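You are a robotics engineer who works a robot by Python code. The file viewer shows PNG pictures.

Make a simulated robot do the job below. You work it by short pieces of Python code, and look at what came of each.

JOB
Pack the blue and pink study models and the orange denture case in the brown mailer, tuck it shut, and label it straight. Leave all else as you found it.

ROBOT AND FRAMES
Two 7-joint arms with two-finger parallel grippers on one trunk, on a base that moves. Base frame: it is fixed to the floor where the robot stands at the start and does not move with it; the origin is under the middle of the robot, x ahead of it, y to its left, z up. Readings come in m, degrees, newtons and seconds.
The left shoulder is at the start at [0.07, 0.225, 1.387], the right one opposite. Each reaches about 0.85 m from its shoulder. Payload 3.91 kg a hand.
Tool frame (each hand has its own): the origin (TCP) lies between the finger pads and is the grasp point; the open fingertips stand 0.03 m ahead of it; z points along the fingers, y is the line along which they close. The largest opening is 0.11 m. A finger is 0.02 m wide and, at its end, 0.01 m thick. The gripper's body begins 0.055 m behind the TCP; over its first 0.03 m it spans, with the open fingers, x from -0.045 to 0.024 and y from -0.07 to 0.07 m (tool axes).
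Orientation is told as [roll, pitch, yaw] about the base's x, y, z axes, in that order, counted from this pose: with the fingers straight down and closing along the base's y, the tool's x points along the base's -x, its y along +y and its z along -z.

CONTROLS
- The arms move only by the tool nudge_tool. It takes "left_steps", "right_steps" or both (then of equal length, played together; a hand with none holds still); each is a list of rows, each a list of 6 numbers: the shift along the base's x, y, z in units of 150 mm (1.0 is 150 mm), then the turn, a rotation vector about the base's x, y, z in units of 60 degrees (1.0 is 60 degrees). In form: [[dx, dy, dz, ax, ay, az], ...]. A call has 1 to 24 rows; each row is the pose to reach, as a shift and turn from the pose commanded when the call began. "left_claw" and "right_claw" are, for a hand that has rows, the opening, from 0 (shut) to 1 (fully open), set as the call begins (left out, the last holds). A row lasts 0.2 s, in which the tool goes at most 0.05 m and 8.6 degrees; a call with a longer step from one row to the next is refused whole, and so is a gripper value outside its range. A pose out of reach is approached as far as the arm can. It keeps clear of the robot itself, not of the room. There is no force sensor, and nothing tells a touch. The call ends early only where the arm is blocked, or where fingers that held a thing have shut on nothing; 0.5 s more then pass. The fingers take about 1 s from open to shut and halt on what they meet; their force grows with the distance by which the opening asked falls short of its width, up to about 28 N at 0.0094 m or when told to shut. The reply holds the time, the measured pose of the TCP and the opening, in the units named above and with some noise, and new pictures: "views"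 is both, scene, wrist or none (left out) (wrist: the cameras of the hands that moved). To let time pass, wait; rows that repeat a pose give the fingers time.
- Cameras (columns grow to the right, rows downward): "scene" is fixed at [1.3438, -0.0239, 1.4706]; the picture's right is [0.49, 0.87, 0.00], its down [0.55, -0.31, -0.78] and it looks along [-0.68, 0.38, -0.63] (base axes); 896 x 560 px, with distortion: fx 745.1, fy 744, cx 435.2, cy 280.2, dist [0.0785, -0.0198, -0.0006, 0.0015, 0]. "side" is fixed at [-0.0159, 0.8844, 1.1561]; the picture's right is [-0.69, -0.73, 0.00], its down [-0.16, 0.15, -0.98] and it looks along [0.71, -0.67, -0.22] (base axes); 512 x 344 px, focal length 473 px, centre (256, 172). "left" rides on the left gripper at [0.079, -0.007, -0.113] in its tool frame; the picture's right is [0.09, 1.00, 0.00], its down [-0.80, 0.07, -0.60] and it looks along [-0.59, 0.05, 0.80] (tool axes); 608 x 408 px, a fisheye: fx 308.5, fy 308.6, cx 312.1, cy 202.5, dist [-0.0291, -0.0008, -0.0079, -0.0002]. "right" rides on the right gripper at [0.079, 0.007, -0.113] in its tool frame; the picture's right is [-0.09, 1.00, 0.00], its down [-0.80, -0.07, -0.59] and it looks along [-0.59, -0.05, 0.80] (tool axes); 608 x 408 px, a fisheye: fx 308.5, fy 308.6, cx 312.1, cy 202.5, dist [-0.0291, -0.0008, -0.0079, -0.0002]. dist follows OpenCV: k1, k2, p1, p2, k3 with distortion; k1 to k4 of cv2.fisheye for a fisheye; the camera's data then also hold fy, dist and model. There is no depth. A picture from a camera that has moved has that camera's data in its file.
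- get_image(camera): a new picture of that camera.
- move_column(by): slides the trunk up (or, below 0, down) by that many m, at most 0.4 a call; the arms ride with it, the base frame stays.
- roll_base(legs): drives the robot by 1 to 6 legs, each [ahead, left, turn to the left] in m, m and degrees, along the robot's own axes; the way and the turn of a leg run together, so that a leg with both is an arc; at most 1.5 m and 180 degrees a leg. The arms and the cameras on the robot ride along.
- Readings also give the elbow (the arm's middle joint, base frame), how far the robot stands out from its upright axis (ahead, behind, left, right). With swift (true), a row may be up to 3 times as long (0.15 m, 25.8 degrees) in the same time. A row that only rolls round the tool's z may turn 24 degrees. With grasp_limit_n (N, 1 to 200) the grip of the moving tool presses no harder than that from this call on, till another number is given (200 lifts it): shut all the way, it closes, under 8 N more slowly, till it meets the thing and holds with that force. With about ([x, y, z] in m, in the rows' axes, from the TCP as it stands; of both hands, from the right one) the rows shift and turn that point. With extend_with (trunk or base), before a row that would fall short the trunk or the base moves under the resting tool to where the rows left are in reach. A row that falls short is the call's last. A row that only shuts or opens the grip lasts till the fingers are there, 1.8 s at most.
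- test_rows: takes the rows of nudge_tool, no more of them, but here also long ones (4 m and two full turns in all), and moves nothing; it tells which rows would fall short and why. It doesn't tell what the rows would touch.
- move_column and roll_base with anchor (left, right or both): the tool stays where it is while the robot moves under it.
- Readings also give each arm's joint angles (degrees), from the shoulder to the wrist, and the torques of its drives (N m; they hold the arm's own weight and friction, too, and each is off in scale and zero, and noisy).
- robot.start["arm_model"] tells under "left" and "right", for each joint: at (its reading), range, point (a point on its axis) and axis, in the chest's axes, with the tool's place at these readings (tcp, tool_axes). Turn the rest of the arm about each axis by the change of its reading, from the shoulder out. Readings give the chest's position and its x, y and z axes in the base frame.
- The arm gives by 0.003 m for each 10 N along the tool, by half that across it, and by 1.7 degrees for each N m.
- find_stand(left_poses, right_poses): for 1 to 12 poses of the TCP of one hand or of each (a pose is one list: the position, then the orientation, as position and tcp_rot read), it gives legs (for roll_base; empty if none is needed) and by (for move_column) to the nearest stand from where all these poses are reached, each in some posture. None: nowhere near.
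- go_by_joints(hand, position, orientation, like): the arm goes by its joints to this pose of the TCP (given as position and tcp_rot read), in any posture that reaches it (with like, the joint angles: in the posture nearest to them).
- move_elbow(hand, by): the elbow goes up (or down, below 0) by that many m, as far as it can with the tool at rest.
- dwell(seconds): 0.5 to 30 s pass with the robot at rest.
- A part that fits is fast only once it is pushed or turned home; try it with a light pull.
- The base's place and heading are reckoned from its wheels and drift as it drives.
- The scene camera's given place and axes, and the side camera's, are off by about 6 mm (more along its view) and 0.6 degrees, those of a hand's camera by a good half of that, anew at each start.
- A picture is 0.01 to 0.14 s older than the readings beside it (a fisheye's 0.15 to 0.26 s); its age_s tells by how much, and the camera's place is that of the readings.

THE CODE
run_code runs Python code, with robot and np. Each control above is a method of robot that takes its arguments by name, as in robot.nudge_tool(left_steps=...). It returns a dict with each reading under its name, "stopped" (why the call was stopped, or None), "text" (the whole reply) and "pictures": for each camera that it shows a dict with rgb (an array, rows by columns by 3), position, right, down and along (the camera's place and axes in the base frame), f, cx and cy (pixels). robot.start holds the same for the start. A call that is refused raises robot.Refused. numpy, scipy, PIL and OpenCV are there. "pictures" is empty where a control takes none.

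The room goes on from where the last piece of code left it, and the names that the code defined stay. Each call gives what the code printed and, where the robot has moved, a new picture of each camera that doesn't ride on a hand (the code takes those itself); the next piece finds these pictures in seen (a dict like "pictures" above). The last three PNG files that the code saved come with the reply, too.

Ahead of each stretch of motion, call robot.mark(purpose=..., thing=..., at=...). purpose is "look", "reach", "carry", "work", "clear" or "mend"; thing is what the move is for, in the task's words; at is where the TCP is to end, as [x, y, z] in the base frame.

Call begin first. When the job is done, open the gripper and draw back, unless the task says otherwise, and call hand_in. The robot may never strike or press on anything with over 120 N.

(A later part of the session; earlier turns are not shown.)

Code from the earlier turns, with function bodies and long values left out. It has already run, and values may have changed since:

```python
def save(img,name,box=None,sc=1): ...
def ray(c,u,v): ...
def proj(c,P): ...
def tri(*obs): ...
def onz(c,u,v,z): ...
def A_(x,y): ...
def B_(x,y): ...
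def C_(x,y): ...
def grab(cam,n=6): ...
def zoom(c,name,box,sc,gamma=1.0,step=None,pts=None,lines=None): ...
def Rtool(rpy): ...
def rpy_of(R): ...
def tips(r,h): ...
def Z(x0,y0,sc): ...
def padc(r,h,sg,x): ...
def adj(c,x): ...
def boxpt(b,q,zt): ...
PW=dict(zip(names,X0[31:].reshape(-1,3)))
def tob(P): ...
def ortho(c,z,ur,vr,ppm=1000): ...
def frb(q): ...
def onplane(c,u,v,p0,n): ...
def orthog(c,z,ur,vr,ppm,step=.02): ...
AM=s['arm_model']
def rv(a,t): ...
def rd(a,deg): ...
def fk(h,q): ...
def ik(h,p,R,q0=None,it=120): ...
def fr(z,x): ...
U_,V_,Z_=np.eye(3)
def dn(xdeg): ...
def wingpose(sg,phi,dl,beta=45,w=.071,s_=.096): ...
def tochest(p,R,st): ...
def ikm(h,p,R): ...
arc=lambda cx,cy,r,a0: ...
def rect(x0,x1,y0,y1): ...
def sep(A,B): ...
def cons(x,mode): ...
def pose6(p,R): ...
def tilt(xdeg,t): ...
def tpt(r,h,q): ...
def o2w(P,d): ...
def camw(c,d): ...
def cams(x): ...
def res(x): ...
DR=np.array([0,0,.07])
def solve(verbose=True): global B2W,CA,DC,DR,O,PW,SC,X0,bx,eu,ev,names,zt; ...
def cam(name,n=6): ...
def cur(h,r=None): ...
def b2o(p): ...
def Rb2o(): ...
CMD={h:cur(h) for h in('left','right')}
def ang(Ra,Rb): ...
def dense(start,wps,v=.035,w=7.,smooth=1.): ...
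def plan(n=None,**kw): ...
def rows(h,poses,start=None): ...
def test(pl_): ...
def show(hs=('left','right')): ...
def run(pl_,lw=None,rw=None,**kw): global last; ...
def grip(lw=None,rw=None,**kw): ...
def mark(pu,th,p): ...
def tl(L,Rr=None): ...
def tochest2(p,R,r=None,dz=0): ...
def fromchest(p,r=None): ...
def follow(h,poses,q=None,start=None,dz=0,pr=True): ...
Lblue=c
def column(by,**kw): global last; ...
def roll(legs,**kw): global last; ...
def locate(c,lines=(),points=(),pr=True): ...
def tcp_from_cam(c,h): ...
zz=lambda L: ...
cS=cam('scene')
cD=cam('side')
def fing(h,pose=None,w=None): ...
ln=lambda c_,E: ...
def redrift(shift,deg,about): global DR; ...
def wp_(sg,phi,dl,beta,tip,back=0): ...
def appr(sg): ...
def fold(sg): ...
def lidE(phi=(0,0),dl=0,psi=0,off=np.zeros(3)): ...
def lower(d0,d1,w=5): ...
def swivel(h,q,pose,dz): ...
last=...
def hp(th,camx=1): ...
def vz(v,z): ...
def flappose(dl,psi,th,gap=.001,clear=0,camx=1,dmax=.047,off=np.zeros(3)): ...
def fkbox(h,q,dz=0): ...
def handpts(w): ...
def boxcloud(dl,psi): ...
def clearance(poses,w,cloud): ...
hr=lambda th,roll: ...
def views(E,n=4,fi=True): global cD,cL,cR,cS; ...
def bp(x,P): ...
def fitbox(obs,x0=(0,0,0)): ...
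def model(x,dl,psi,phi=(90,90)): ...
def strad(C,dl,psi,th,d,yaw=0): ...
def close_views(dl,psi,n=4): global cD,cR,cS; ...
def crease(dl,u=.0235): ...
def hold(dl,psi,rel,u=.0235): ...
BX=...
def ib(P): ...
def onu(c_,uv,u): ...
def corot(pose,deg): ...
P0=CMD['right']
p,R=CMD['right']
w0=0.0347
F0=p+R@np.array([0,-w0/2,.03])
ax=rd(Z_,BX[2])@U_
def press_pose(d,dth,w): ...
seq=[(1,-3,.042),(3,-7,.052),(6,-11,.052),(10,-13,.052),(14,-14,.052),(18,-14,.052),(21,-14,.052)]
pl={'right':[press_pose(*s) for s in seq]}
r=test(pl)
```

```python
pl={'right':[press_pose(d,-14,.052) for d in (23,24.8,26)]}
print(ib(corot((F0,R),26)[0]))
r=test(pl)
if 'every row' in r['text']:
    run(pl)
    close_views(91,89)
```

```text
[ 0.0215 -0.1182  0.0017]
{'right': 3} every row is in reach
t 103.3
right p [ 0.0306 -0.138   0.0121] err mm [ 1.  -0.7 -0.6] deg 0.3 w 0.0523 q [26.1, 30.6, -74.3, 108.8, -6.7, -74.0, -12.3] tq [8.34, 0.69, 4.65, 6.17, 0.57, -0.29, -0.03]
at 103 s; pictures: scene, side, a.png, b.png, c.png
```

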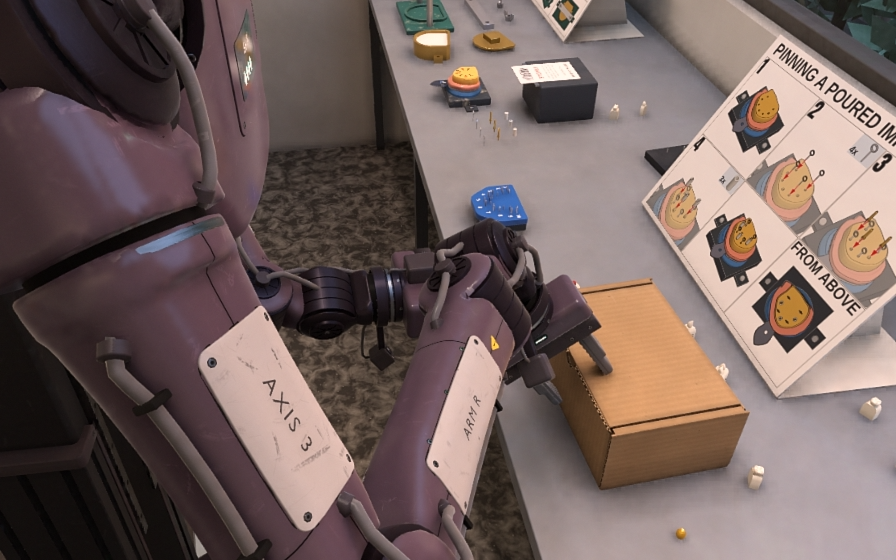

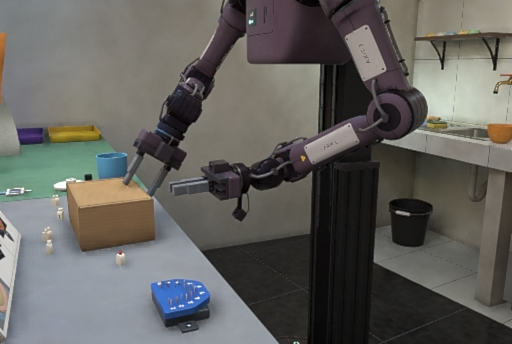

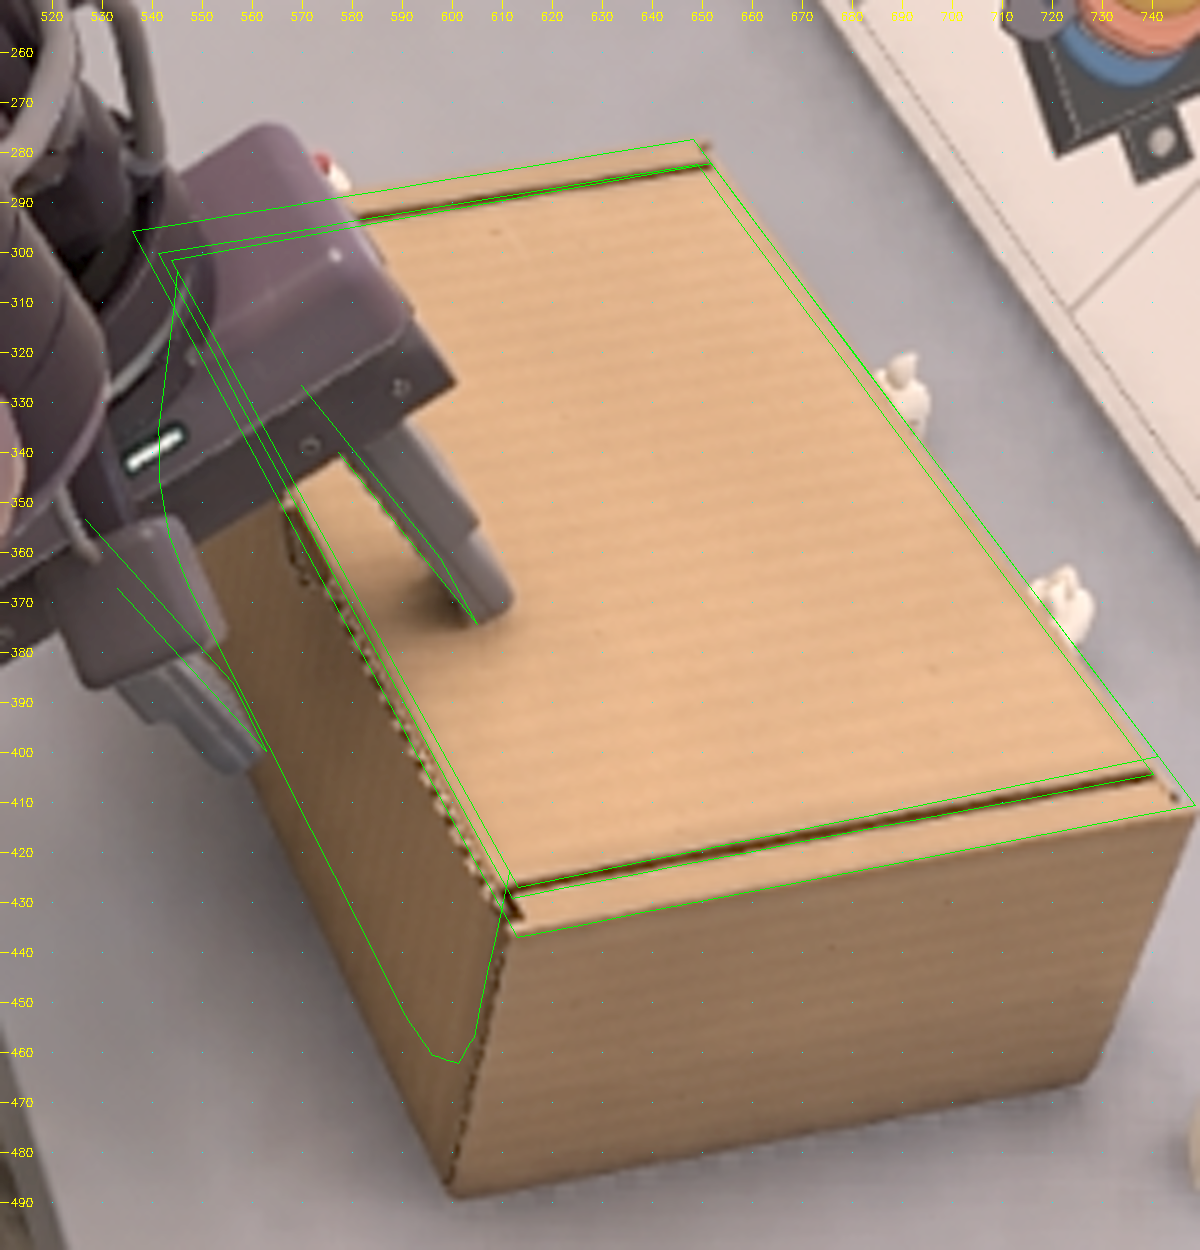

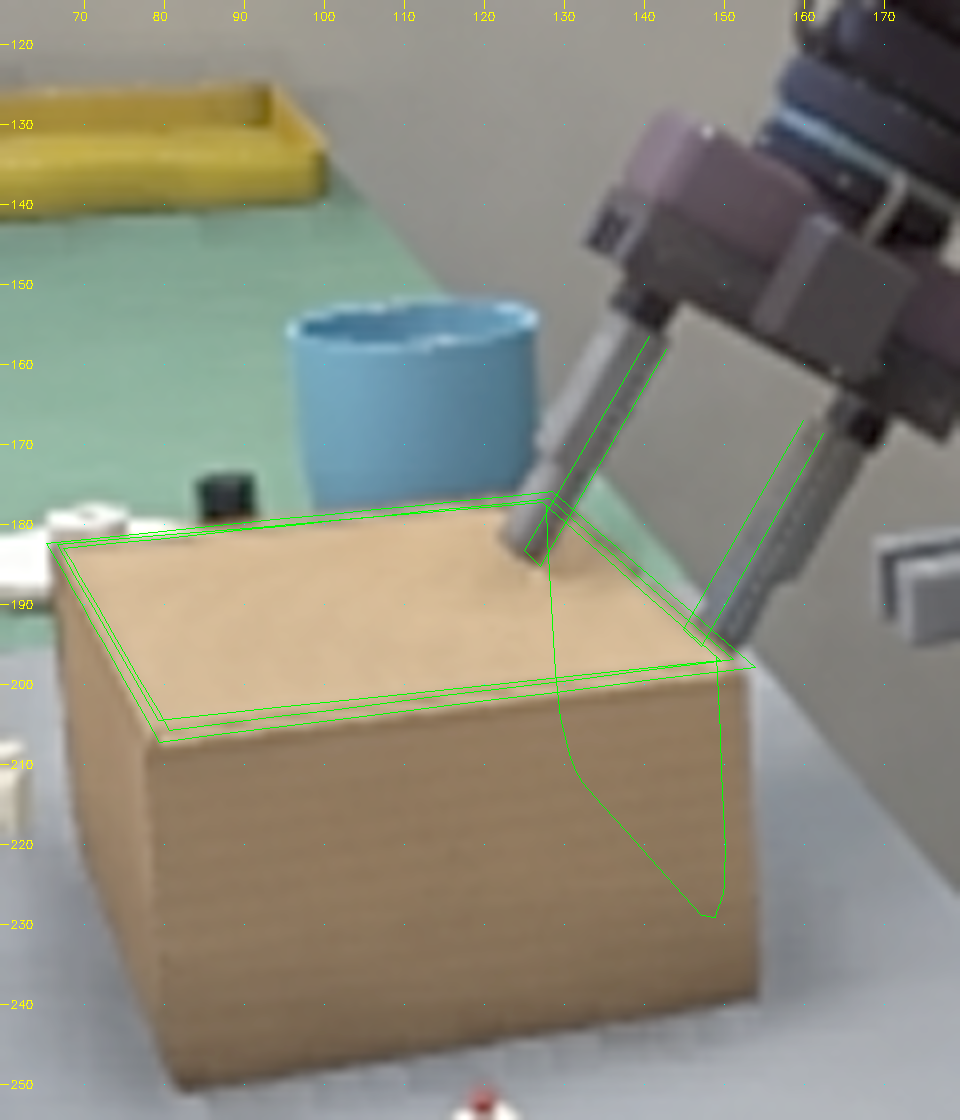

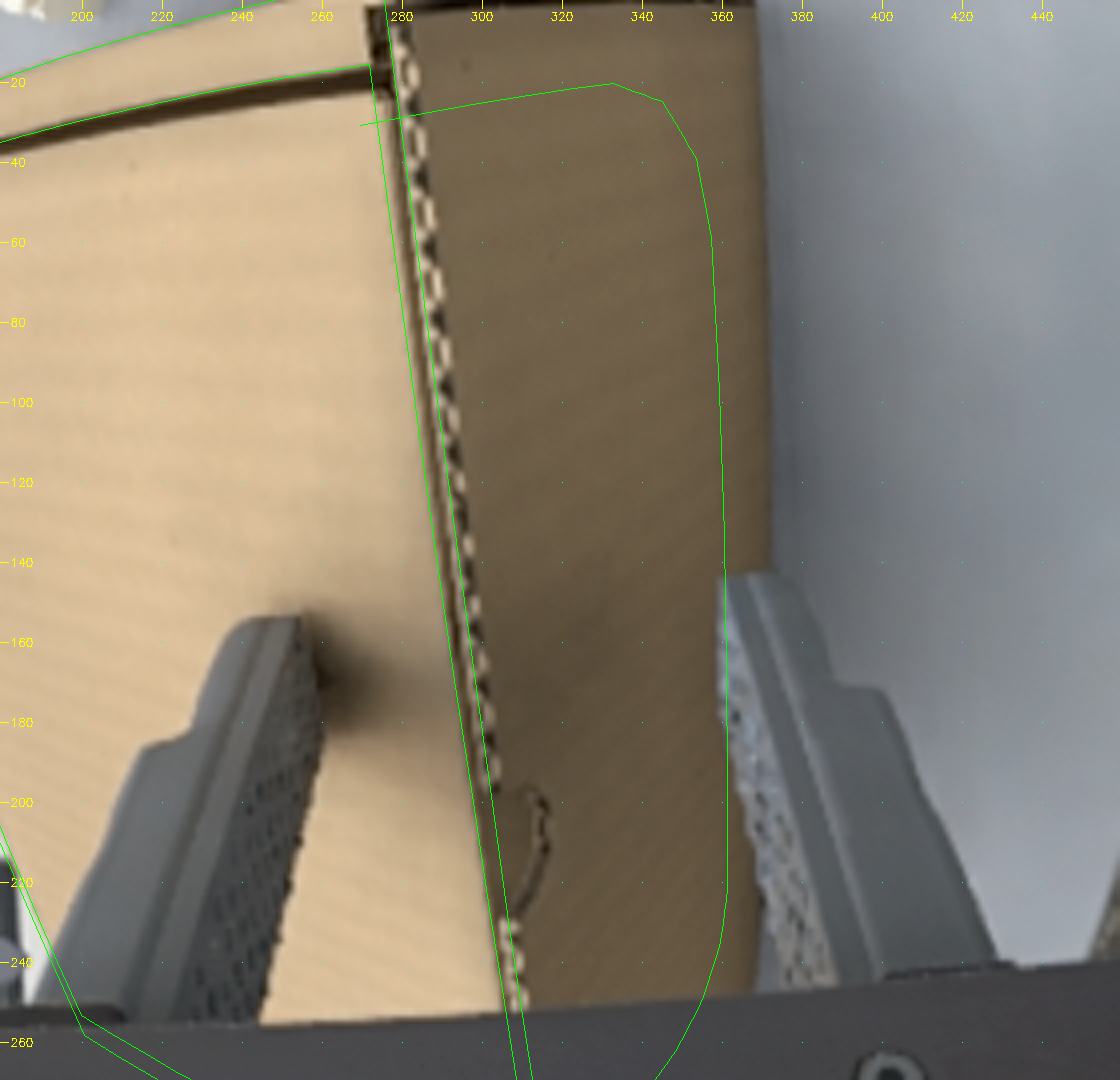

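```python
print([k for k in last]); print(PW if 'PW' in globals() else None)
zoom(cS,'a.png',(420,30,660,160),5,.9)
im=zoom(Lblue,'b.png',(0,0,608,408),2,.9,step=50)
im=zoom(cam('left',4),'c.png',(0,0,608,408),2,.9,step=50)
```

```text
['stopped', 'text', 'clock', 'left_position', 'left_tcp_rot', 'left_gripper_width', 'left_joint angles', 'left_joint torques', 'left_elbow', 'right_position', 'right_tcp_rot', 'right_gripper_width', 'right_joint angles', 'right_joint torques', 'right_elbow', "right joints allow a turn about the tool's z of", 'trunk travel left (down, up)', 'robot x, y, heading', 'stands out', 'chest position', 'chest axes', 'pictures']
{'red': array([0.7413, 0.5154, 0.8202]), 'n1': array([0.4975, 0.5609, 0.8254]), 'n2': array([0.4951, 0.5492, 0.8254]), 'n3': array([0.4951, 0.5332, 0.8253]), 'n4': array([0.4985, 0.519 , 0.8253]), 'n5': array([0.5078, 0.5043, 0.8253]), 'n6': array([0.5269, 0.4956, 0.8253]), 'n7': array([0.5453, 0.4998, 0.8252]), 'n8': array([0.5614, 0.5111, 0.8252]), 'n9': array([0.5707, 0.5232, 0.8254]), 'n10': array([0.5767, 0.5345, 0.8253]), 'screwL': array([0.4765, 0.5507, 0.8048]), 'screwR': array([0.5866, 0.5133, 0.8045]), 'oFL': array([0.6554, 0.4327, 0.8266]), 'oBL': array([0.6647, 0.4561, 0.8273]), 'oBR': array([0.7115, 0.4377, 0.8277]), 'oFR': array([0.7025, 0.4141, 0.827 ]), 'pR': array([0.635 , 0.6029, 0.8121]), 'pL': array([0.5932, 0.6534, 0.8118]), 'sl1': array([0.2824, 0.7008, 0.8254]), 'sl2': array([0.3125, 0.6905, 0.8258]), 'sl3': array([0.3425, 0.6803, 0.8259]), 'tb1': array([0.2734, 0.6729, 0.8065]), 'tb2': array([0.3035, 0.6621, 0.8066]), 'tb3': array([0.3336, 0.6523, 0.8062]), 'scrI': array([0.1964, 0.6779, 0.8052]), 'tblk': array([0.3056, 0.7586, 0.8015]), 'blueR': array([0.4144, 0.7775, 0.8127]), 'tooth': array([1.0771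, 0.4962, 0.8226])}
at 103 s; pictures: a.png, b.png, c.png
```

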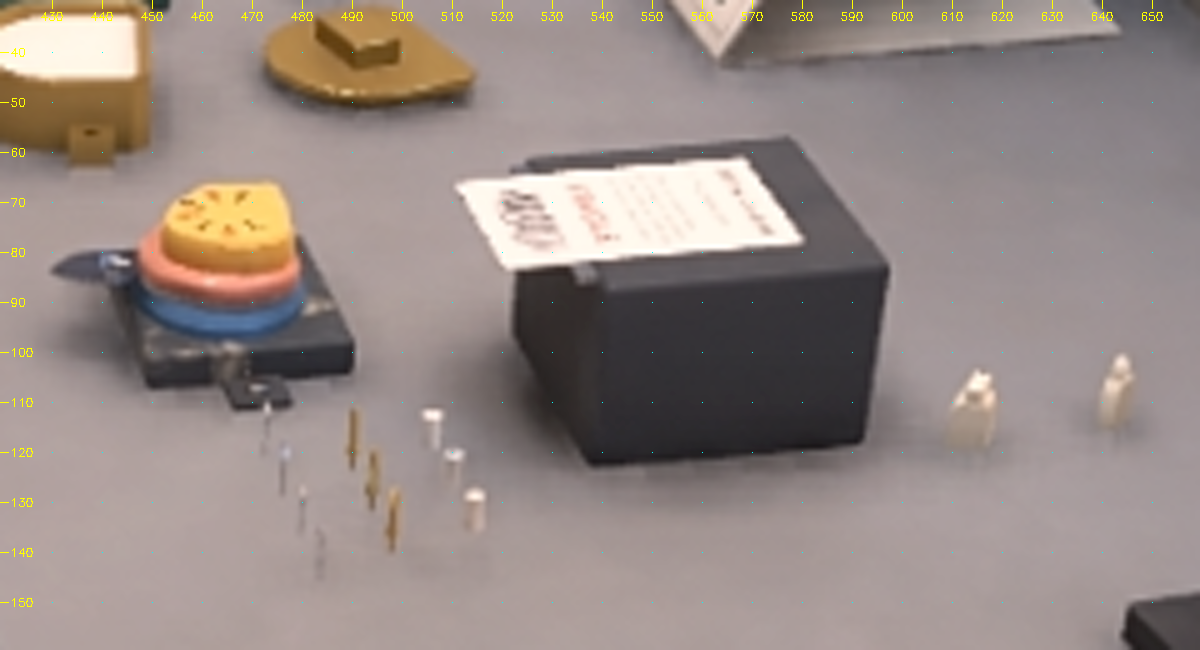

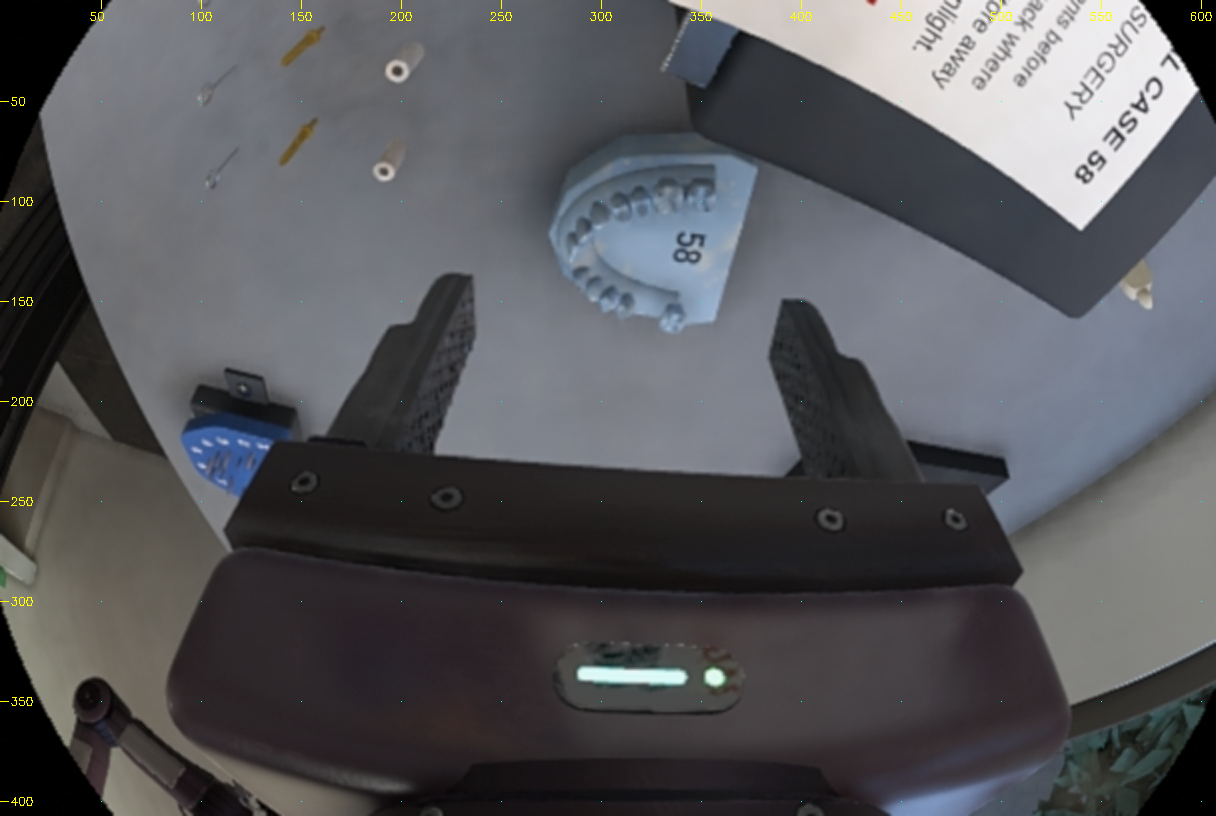

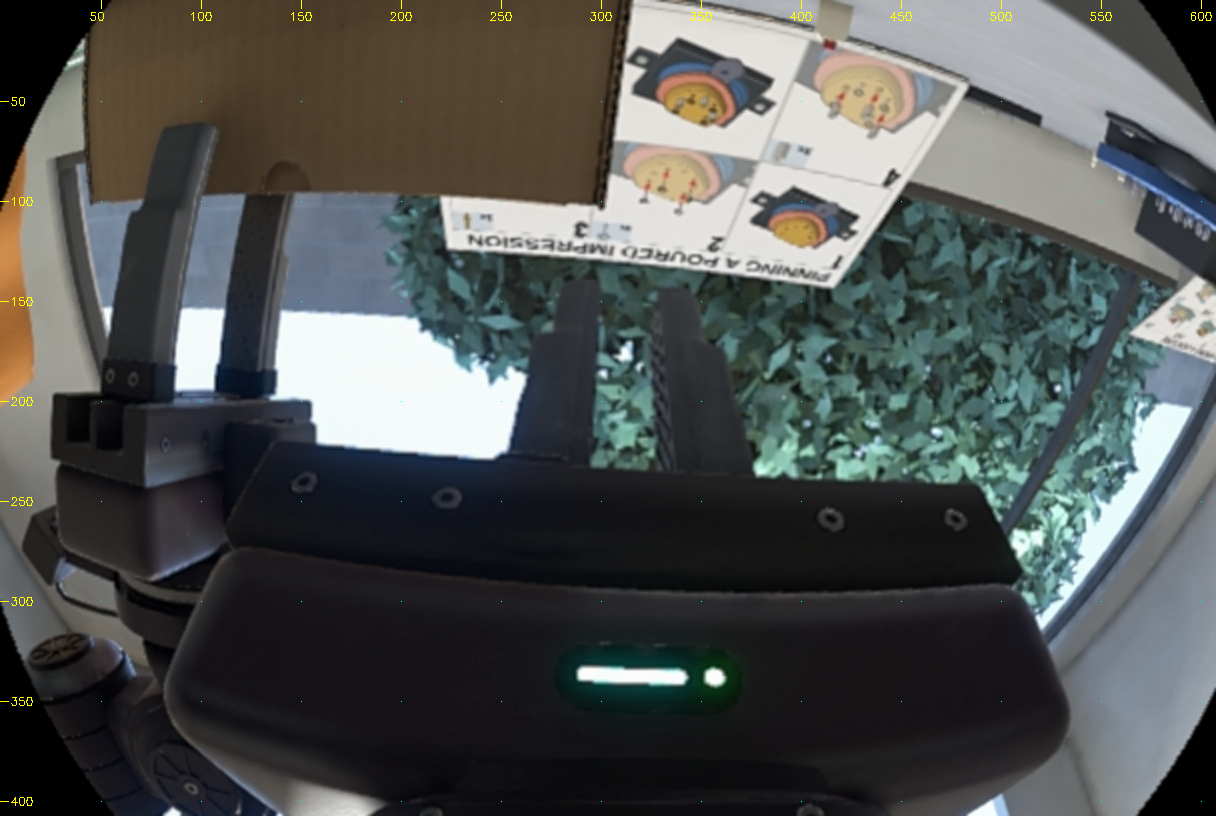

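```python
print(AM['left']['range']);print(last['stands out'],last['robot x, y, heading'],last['chest position'])
print('scene cam',tob(cS['position']),'side',tob(cD['position']))
def lab(yaw,t,s): return rd(Z_,yaw)@rd(U_,-t)@fr(V_,s*U_)
for du,dz in((0,-.2),(.15,0),(.2,0),(.25,0)):
  for s in(1,-1):
    print('shift',du,dz,'cam side',s);D=np.array([du,0,0])
    follow('left',[(np.array([-.735,-.2,.04])+D,lab(0,15,s)),(np.array([-.738,-.005,-.008])+D,lab(0,15,s)),(np.array([-.72,-.1,.09])+D,lab(-10,15,s)),(np.array([-.4,-.12,.1])+D,lab(-55,15,s)),(np.array([-.07,-.06,.1])+D,lab(-86,15,s)),(np.array([-.07,-.06,.02])+D,lab(-86,15,s))],dz=dz,start=(CMD['left'][0]+[0,0,dz],CMD['left'][1]))
```

```text
[[-66.0, 170.0], [-23.0, 147.0], [-147.0, 147.0], [2.0, 144.0], [-84.0, 84.0], [-115.0, 115.0], [-172.0, 172.0]]
[0.461, 0.265, 0.397, 0.43] [0.7742, -0.0235, 64.9] [0.7747, -0.025, 1.339]
scene cam [ 0.5471 -0.3658  0.5803] side [-1.0327  0.0551  0.2667]
shift 0 -0.2 cam side 1
   [-0.735 -0.2    0.04 ] [  94.  123. -119.   75.    9.   42.  172.] e 0.0001 elbow [-0.49 -0.6   0.43]
   [-0.738 -0.005 -0.008] [ 170.  120. -147.   54.  -38.   22.  129.] e 0.0315 elbow [-0.48 -0.47  0.31]
   [-0.72 -0.1   0.09] [ 152.  113. -122.   54.  -61.   33.  123.] e 0.0000 elbow [-0.5  -0.5   0.36]
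   [-0.4  -0.12  0.1 ] [ 152.  126. -127.  100.  -77.   39.  125.] e 0.0000 elbow [-0.48 -0.52  0.3 ]
   [-0.07 -0.06  0.1 ] [ 116.   62. -139.  110.   11.   38.  171.] e 0.0000 elbow [-0.47 -0.31  0.51]
   [-0.07 -0.06  0.02] [ 103.   56. -140.  104.   19.   37.  166.] e 0.0000 elbow [-0.45 -0.28  0.48]
shift 0 -0.2 cam side -1
   [-0.735 -0.2    0.04 ] [-14. 102. -84.  57.  83.   2.  46.] e 0.0000 elbow [-0.52 -0.44  0.49]
   [-0.738 -0.005 -0.008] [ 16.  78. -47.  42.  20.  37.   6.] e 0.0000 elbow [-0.51 -0.42  0.38]
   [-0.72 -0.1   0.09] [ -5. 100. -64.  51.  67.  28.  45.] e 0.0000 elbow [-0.52 -0.44  0.49]
   [-0.4  -0.12  0.1 ] [-19. 125. -54. 100.  76.  40.  18.] e 0.0000 elbow [-0.47 -0.4   0.6 ]
   [-0.07 -0.06  0.1 ] [-50. 146.   4. 107.  57.  29.  12.] e 0.0000 elbow [-0.37 -0.26  0.6 ]
   [-0.07 -0.06  0.02] [-65. 147.   8. 100.  58.  27.   6.] e 0.0000 elbow [-0.37 -0.23  0.54]
shift 0.15 0 cam side 1
   [-0.585 -0.2    0.04 ] [-59.  65.  -3.  78.  48.  22. 172.] e 0.0014 elbow [-0.5  -0.55  0.37]
   [-0.588 -0.005 -0.008] [  2.  52. -26.  47.  16.  29. 155.] e 0.0000 elbow [-0.45 -0.44  0.26]
   [-0.57 -0.1   0.09] [-54.  74.   3.  78.  35.  26. 172.] e 0.0005 elbow [-0.51 -0.51  0.39]
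   [-0.25 -0.12  0.1 ] [-32.  78. -16. 107.   7.  33. 140.] e 0.0000 elbow [-0.51 -0.48  0.38]
   [ 0.08 -0.06  0.1 ] [ 33.  29. -53.  82. -41.  19. 118.] e 0.0000 elbow [-0.34 -0.31  0.23]
   [ 0.08 -0.06  0.02] [ 33.  23. -58.  66. -38.  26. 109.] e 0.0000 elbow [-0.31 -0.3   0.22]
shift 0.15 0 cam side -1
   [-0.585 -0.2    0.04 ] [-33.  79. -49.  73.  69.   7.   7.] e 0.0000 elbow [-0.51 -0.48  0.38]
   [-0.588 -0.005 -0.008] [  9.  56. -48.  44.  31.  25.  -8.] e 0.0000 elbow [-0.46 -0.42  0.28]
   [-0.57 -0.1   0.09] [-19.  86. -49.  74.  55.  17.   7.] e 0.0000 elbow [-0.52 -0.46  0.41]
   [-0.25 -0.12  0.1 ] [ -9.  84. -44. 106.  18.  33. -35.] e 0.0000 elbow [-0.52 -0.45  0.4 ]
   [ 0.08 -0.06  0.1 ] [ 37.  32. -61.  83. -34.  21. -57.] e 0.0000 elbow [-0.36 -0.3   0.25]
   [ 0.08 -0.06  0.02] [ 36.  26. -67.  68. -31.  29. -65.] e 0.0000 elbow [-0.32 -0.29  0.23]
shift 0.2 0 cam side 1
   [-0.535 -0.2    0.04 ] [-59.  73. -15.  86.  59.  11. 172.] e 0.0000 elbow [-0.51 -0.53  0.39]
   [-0.538 -0.005 -0.008] [ -3.  54. -29.  59.  22.  20. 156.] e 0.0000 elbow [-0.46 -0.45  0.27]
   [-0.52 -0.1   0.09] [-61.  79.   2.  88.  42.  17. 172.] e 0.0016 elbow [-0.52 -0.5   0.41]
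   [-0.2  -0.12  0.1 ] [-24.  73. -21. 111.   1.  26. 135.] e 0.0000 elbow [-0.5  -0.48  0.35]
   [ 0.13 -0.06  0.1 ] [ 34.  22. -55.  78. -40.  15. 117.] e 0.0000 elbow [-0.31 -0.3   0.22]
   [ 0.13 -0.06  0.02] [ 34.  16. -60.  62. -36.  23. 109.] e 0.0000 elbow [-0.28 -0.29  0.21]
shift 0.2 0 cam side -1
   [-0.535 -0.2    0.04 ] [-34.  81. -51.  83.  70.   2.  -1.] e 0.0000 elbow [-0.51 -0.48  0.39]
   [-0.538 -0.005 -0.008] [  4.  59. -47.  57.  32.  16. -12.] e 0.0000 elbow [-0.47 -0.43  0.28]
   [-0.52 -0.1   0.09] [-21.  88. -49.  85.  55.  10.   0.] e 0.0000 elbow [-0.52 -0.45  0.42]
   [-0.2  -0.12  0.1 ] [ -7.  79. -44. 111.  12.  25. -40.] e 0.0000 elbow [-0.51 -0.45  0.38]
   [ 0.13 -0.06  0.1 ] [ 39.  25. -63.  80. -33.  18. -57.] e 0.0000 elbow [-0.32 -0.28  0.24]
   [ 0.13 -0.06  0.02] [ 37.  19. -68.  64. -29.  26. -65.] e 0.0000 elbow [-0.29 -0.28  0.23]
shift 0.25 0 cam side 1
   [-0.485 -0.2    0.04 ] [-59.  72. -17.  95.  59.   7. 164.] e 0.0000 elbow [-0.51 -0.53  0.39]
   [-0.488 -0.005 -0.008] [ -7.  53. -28.  68.  23.  13. 153.] e 0.0000 elbow [-0.45 -0.46  0.26]
   [-0.47 -0.1   0.09] [-55.  87. -12.  95.  52.   6. 172.] e 0.0001 elbow [-0.52 -0.46  0.42]
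   [-0.15 -0.12  0.1 ] [-16.  67. -28. 114.  -2.  18. 131.] e 0.0000 elbow [-0.49 -0.47  0.33]
   [ 0.18 -0.06  0.1 ] [ 37.  15. -57.  73. -37.  12. 117.] e 0.0000 elbow [-0.27 -0.28  0.22]
   [ 0.18 -0.06  0.02] [ 36.   9. -62.  56. -34.  22. 109.] e 0.0000 elbow [-0.24 -0.28  0.22]
shift 0.25 0 cam side -1
   [-0.485 -0.2    0.04 ] [-33.  81. -52.  92.  70.  -1. -10.] e 0.0000 elbow [-0.51 -0.48  0.39]
   [-0.488 -0.005 -0.008] [  1.  59. -46.  67.  33.   9. -17.] e 0.0000 elbow [-0.47 -0.44  0.28]
   [-0.47 -0.1   0.09] [-21.  89. -49.  94.  54.   5.  -6.] e 0.0000 elbow [-0.52 -0.45  0.43]
   [-0.15 -0.12  0.1 ] [ -2.  73. -46. 114.   8.  18. -44.] e 0.0000 elbow [-0.5  -0.45  0.35]
   [ 0.18 -0.06  0.1 ] [ 41.  17. -65.  74. -31.  15. -57.] e 0.0000 elbow [-0.28 -0.27  0.23]
   [ 0.18 -0.06  0.02] [ 39.  11. -70.  57. -27.  25. -64.] e 0.0000 elbow [-0.25 -0.27  0.22]
at 103 s; pictures: none, as the robot has not moved
```

```python
pR,RR=CMD['right']
hov=(np.array([0.027,-0.132,0.115]),rd(Z_,3.5)@hp(33))
pl=plan(left=[(np.array([-.555,-.15,.04]),lab(0,13,-1))],right=[(pR+[0,0,.02],RR,.015),hov],v=.045,w=8)
# let the right hand finish early rather than creep
pr=plan(right=[(pR+[0,0,.02],RR,.015),hov],v=.03,w=8)['right']
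pl['right']=pr+[pr[-1]]*(len(pl['left'])-len(pr))
r=test(pl)
if 'every row' in r['text']:
    mark('reach','label',[-.738,-.008,-.010])
    run(pl,lw=0.03)
    cS=cam('scene',6);cD=cam('side',6);cR=cam('right',6);cL=cam('left',6)
    zoom(cS,'a.png',(510,250,770,500),4,.8);zoom(cR,'b.png',(0,0,608,408),2,.9,step=50);zoom(cL,'c.png',(0,0,608,408),2,.8,step=50)
```

```text
{'left': 14, 'right': 14} every row is in reach
t 107.2
left p [-0.5556 -0.1494  0.041 ] err mm [-0.6  0.6  1. ] deg 0.4 w 0.0304 q [-28.8, 78.4, -45.9, 78.1, 62.4, 6.1, 0.1] tq [2.3, 13.52, 2.87, -0.77, 2.06, -0.09, -0.1]
right p [ 0.0274 -0.1323  0.1142] err mm [ 0.4 -0.3 -0.8] deg 0.2 w 0.0522 q [14.1, 22.6, -51.6, 120.9, -16.7, -88.9, -23.7] tq [7.82, -1.49, 4.09, 8.37, 0.47, 0.17, -0.08]
at 107 s; pictures: scene, side, a.png, b.png, c.png
```

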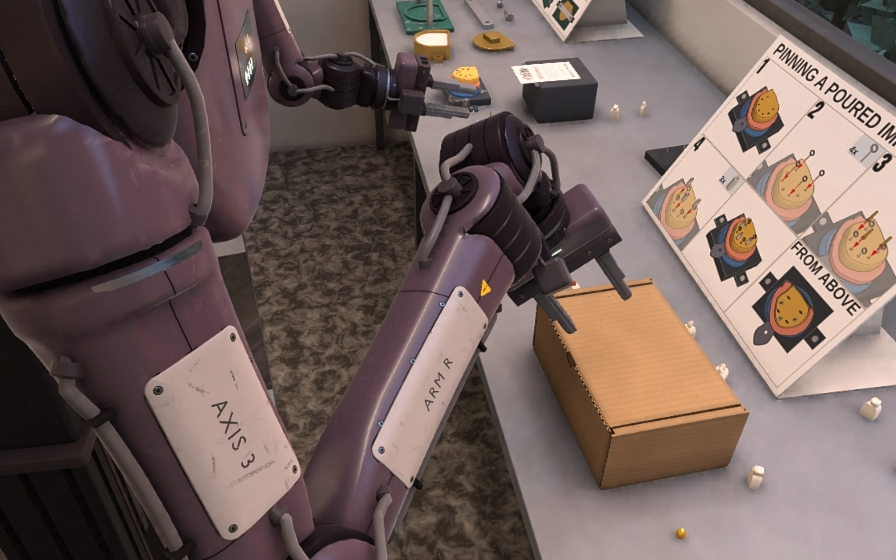

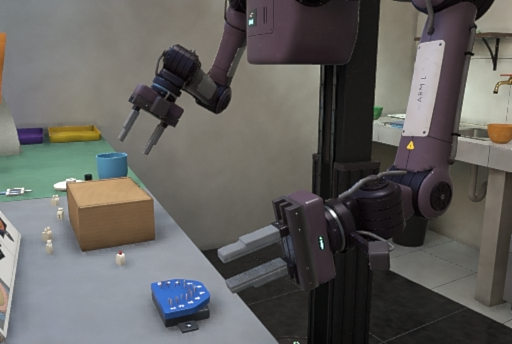

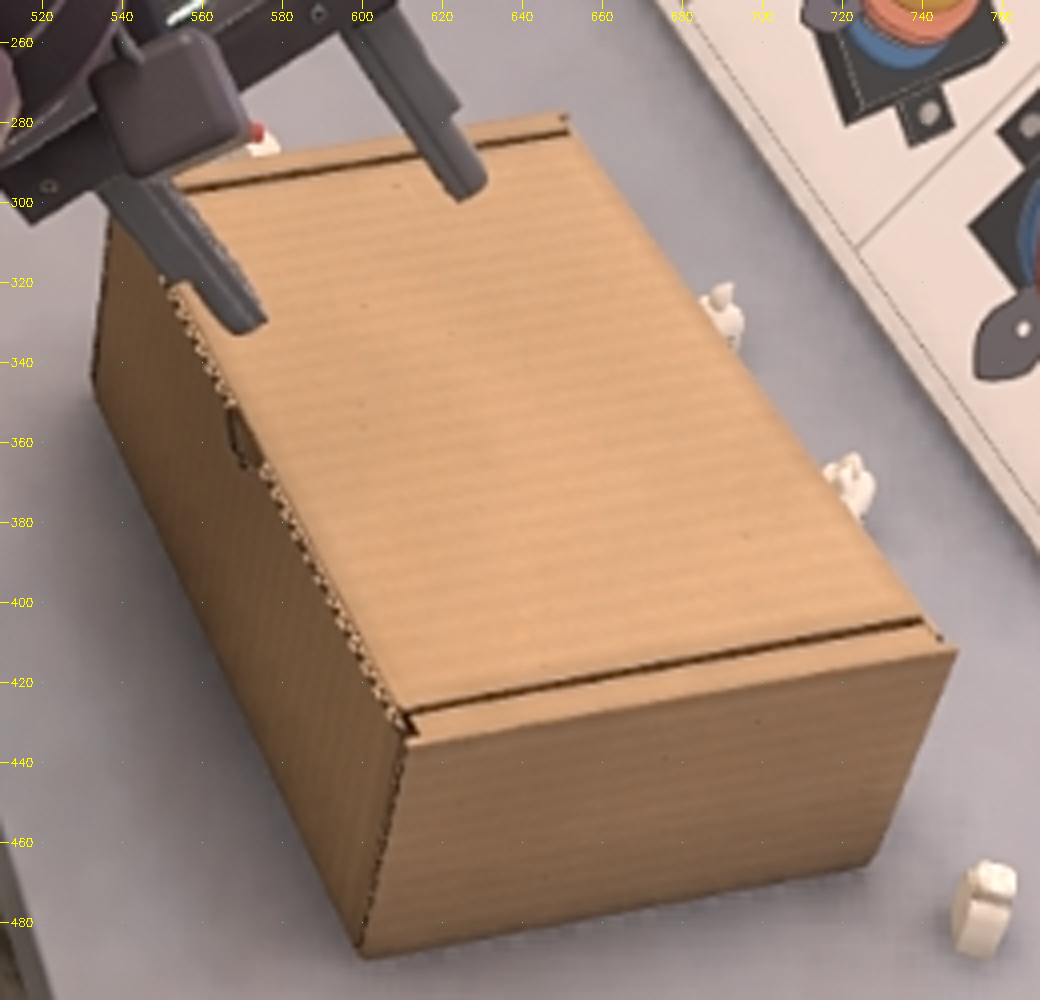

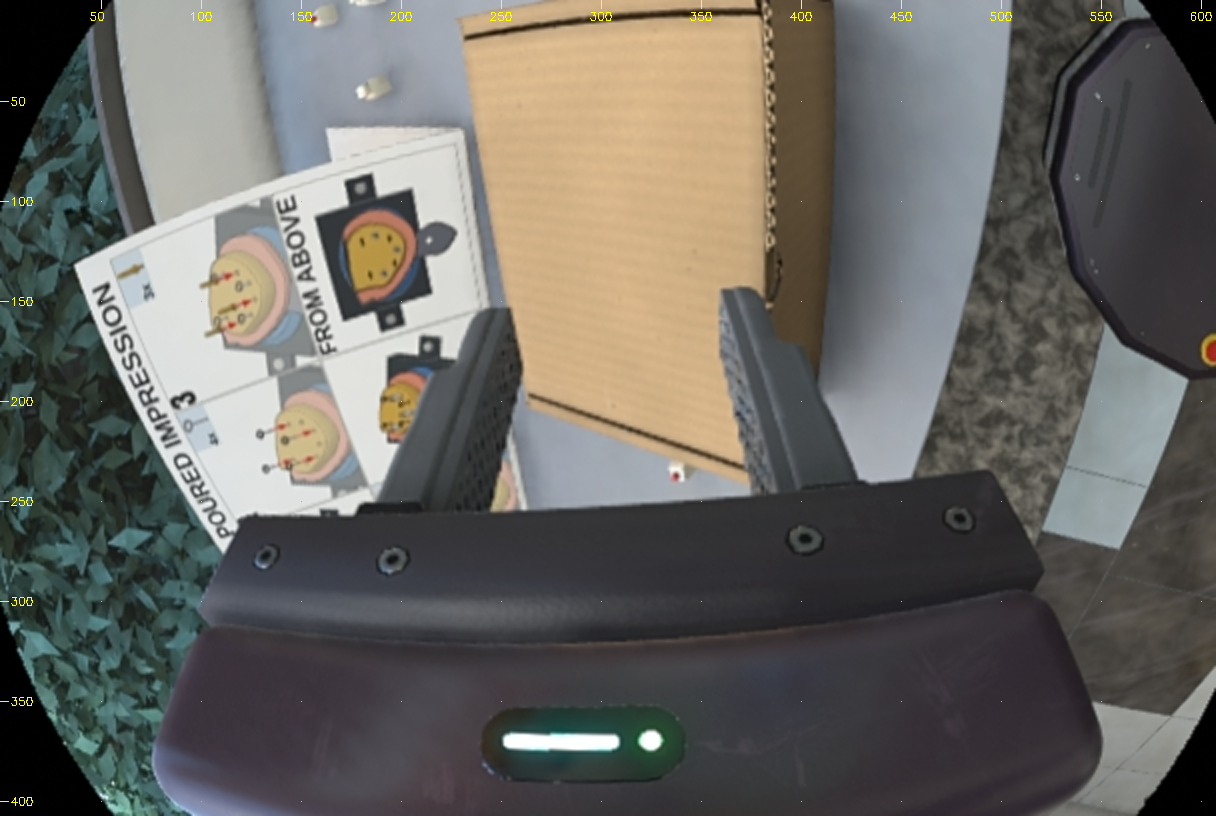

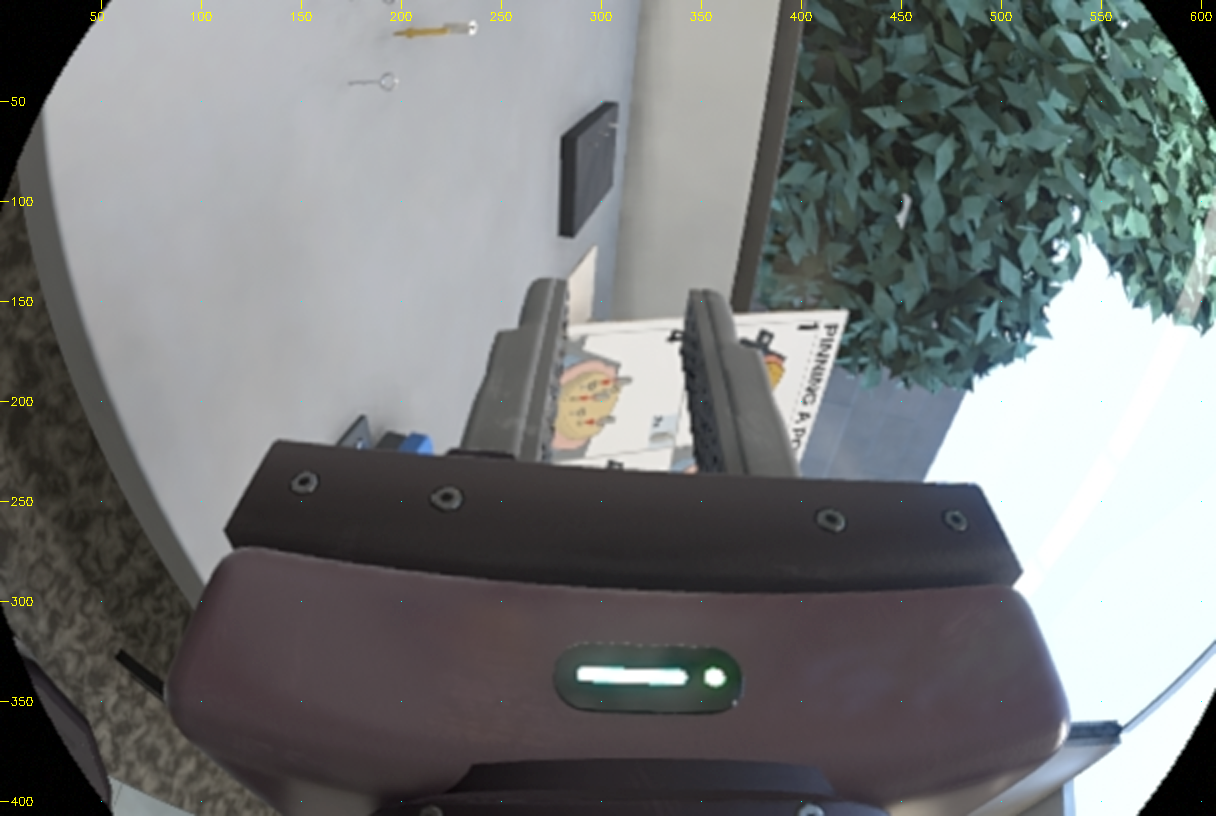

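```python
cR0,cS0,cD0,cL0=cR,cS,cD,cL
hd=np.radians(last['robot x, y, heading'][2]);d=Rb2o()@np.array([-.18,0,0])
leg=[float(d[0]*np.cos(hd)+d[1]*np.sin(hd)),float(-d[0]*np.sin(hd)+d[1]*np.cos(hd)),0.];print(leg)
keep=CMD['right']
roll([leg],anchor='right');CMD['right']=keep;show()
cS=cam('scene',6);cD=cam('side',6);cR=cam('right',6);cL=cam('left',6)
zoom(cR,'b.png',(0,0,608,408),2,.9,step=50);zoom(cL,'c.png',(0,0,608,408),2,.8,step=50)
zoom(cS,'a.png',(360,0,620,160),5,.9,lines=ln(cS,fing('left')))
```

```text
[-0.008296513030550623, 0.1798086979863152, 0.0]
clock: 111.4
left_position: [0.2474, 0.6236, 0.9307]
left_tcp_rot: [76.7, -0.2, -22.3]
left_gripper_width: 0.0304
left_joint angles: [-28.7, 78.4, -45.9, 78.0, 62.3, 6.1, 0.1]
left_joint torques: [3.45, 12.74, 3.03, -1.53, 1.95, 0.12, -0.05]
left_elbow: [0.1584, 0.3021, 1.2694]
right_position: [0.9601, 0.3484, 1.0015]
right_tcp_rot: [-33.0, 0.1, 161.3]
right_gripper_width: 0.0522
right_joint angles: [-18.8, 2.8, 2.7, 131.4, -35.2, -77.4, -60.3]
right_joint torques: [4.58, 0.28, 0.32, 8.91, 0.37, 0.35, -0.04]
right_elbow: [0.8218, -0.066, 1.048]
trunk travel left (down, up): [-0.834, 0.106]
robot x, y, heading: [0.6111, 0.0425, 64.9]
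stands out: [0.473, 0.265, 0.672, 0.297]
chest position: [0.6094, 0.0447, 1.3393]
chest axes: [[0.4241, 0.9056, -0.0015], [-0.9056, 0.4241, -0.0015], [-0.0007, 0.002, 1.0]]
left p [-0.7356 -0.1511  0.042 ] err mm [-4.   1.5  2. ] deg 0.4 w 0.0304 q [-28.7, 78.4, -45.9, 78.0, 62.3, 6.1, 0.1] tq [3.45, 12.74, 3.03, -1.53, 1.95, 0.12, -0.05]
right p [ 0.0281 -0.1319  0.1128] err mm [177.8   1.7  -2.2] deg 0.3 w 0.0522 q [-18.8, 2.8, 2.7, 131.4, -35.2, -77.4, -60.3] tq [4.58, 0.28, 0.32, 8.91, 0.37, 0.35, -0.04]
left p [-0.7356 -0.1511  0.042 ] err mm [-4.   1.5  2. ] deg 0.4 w 0.0304 q [-28.7, 78.4, -45.9, 78.0, 62.3, 6.1, 0.1] tq [3.45, 12.74, 3.03, -1.53, 1.95, 0.12, -0.05]
right p [ 0.0281 -0.1319  0.1128] err mm [ 1.1  0.1 -2.2] deg 0.4 w 0.0522 q [-18.8, 2.8, 2.7, 131.4, -35.2, -77.4, -60.3] tq [4.58, 0.28, 0.32, 8.91, 0.37, 0.35, -0.04]
at 111 s; pictures: scene, side, b.png, c.png, a.png
```

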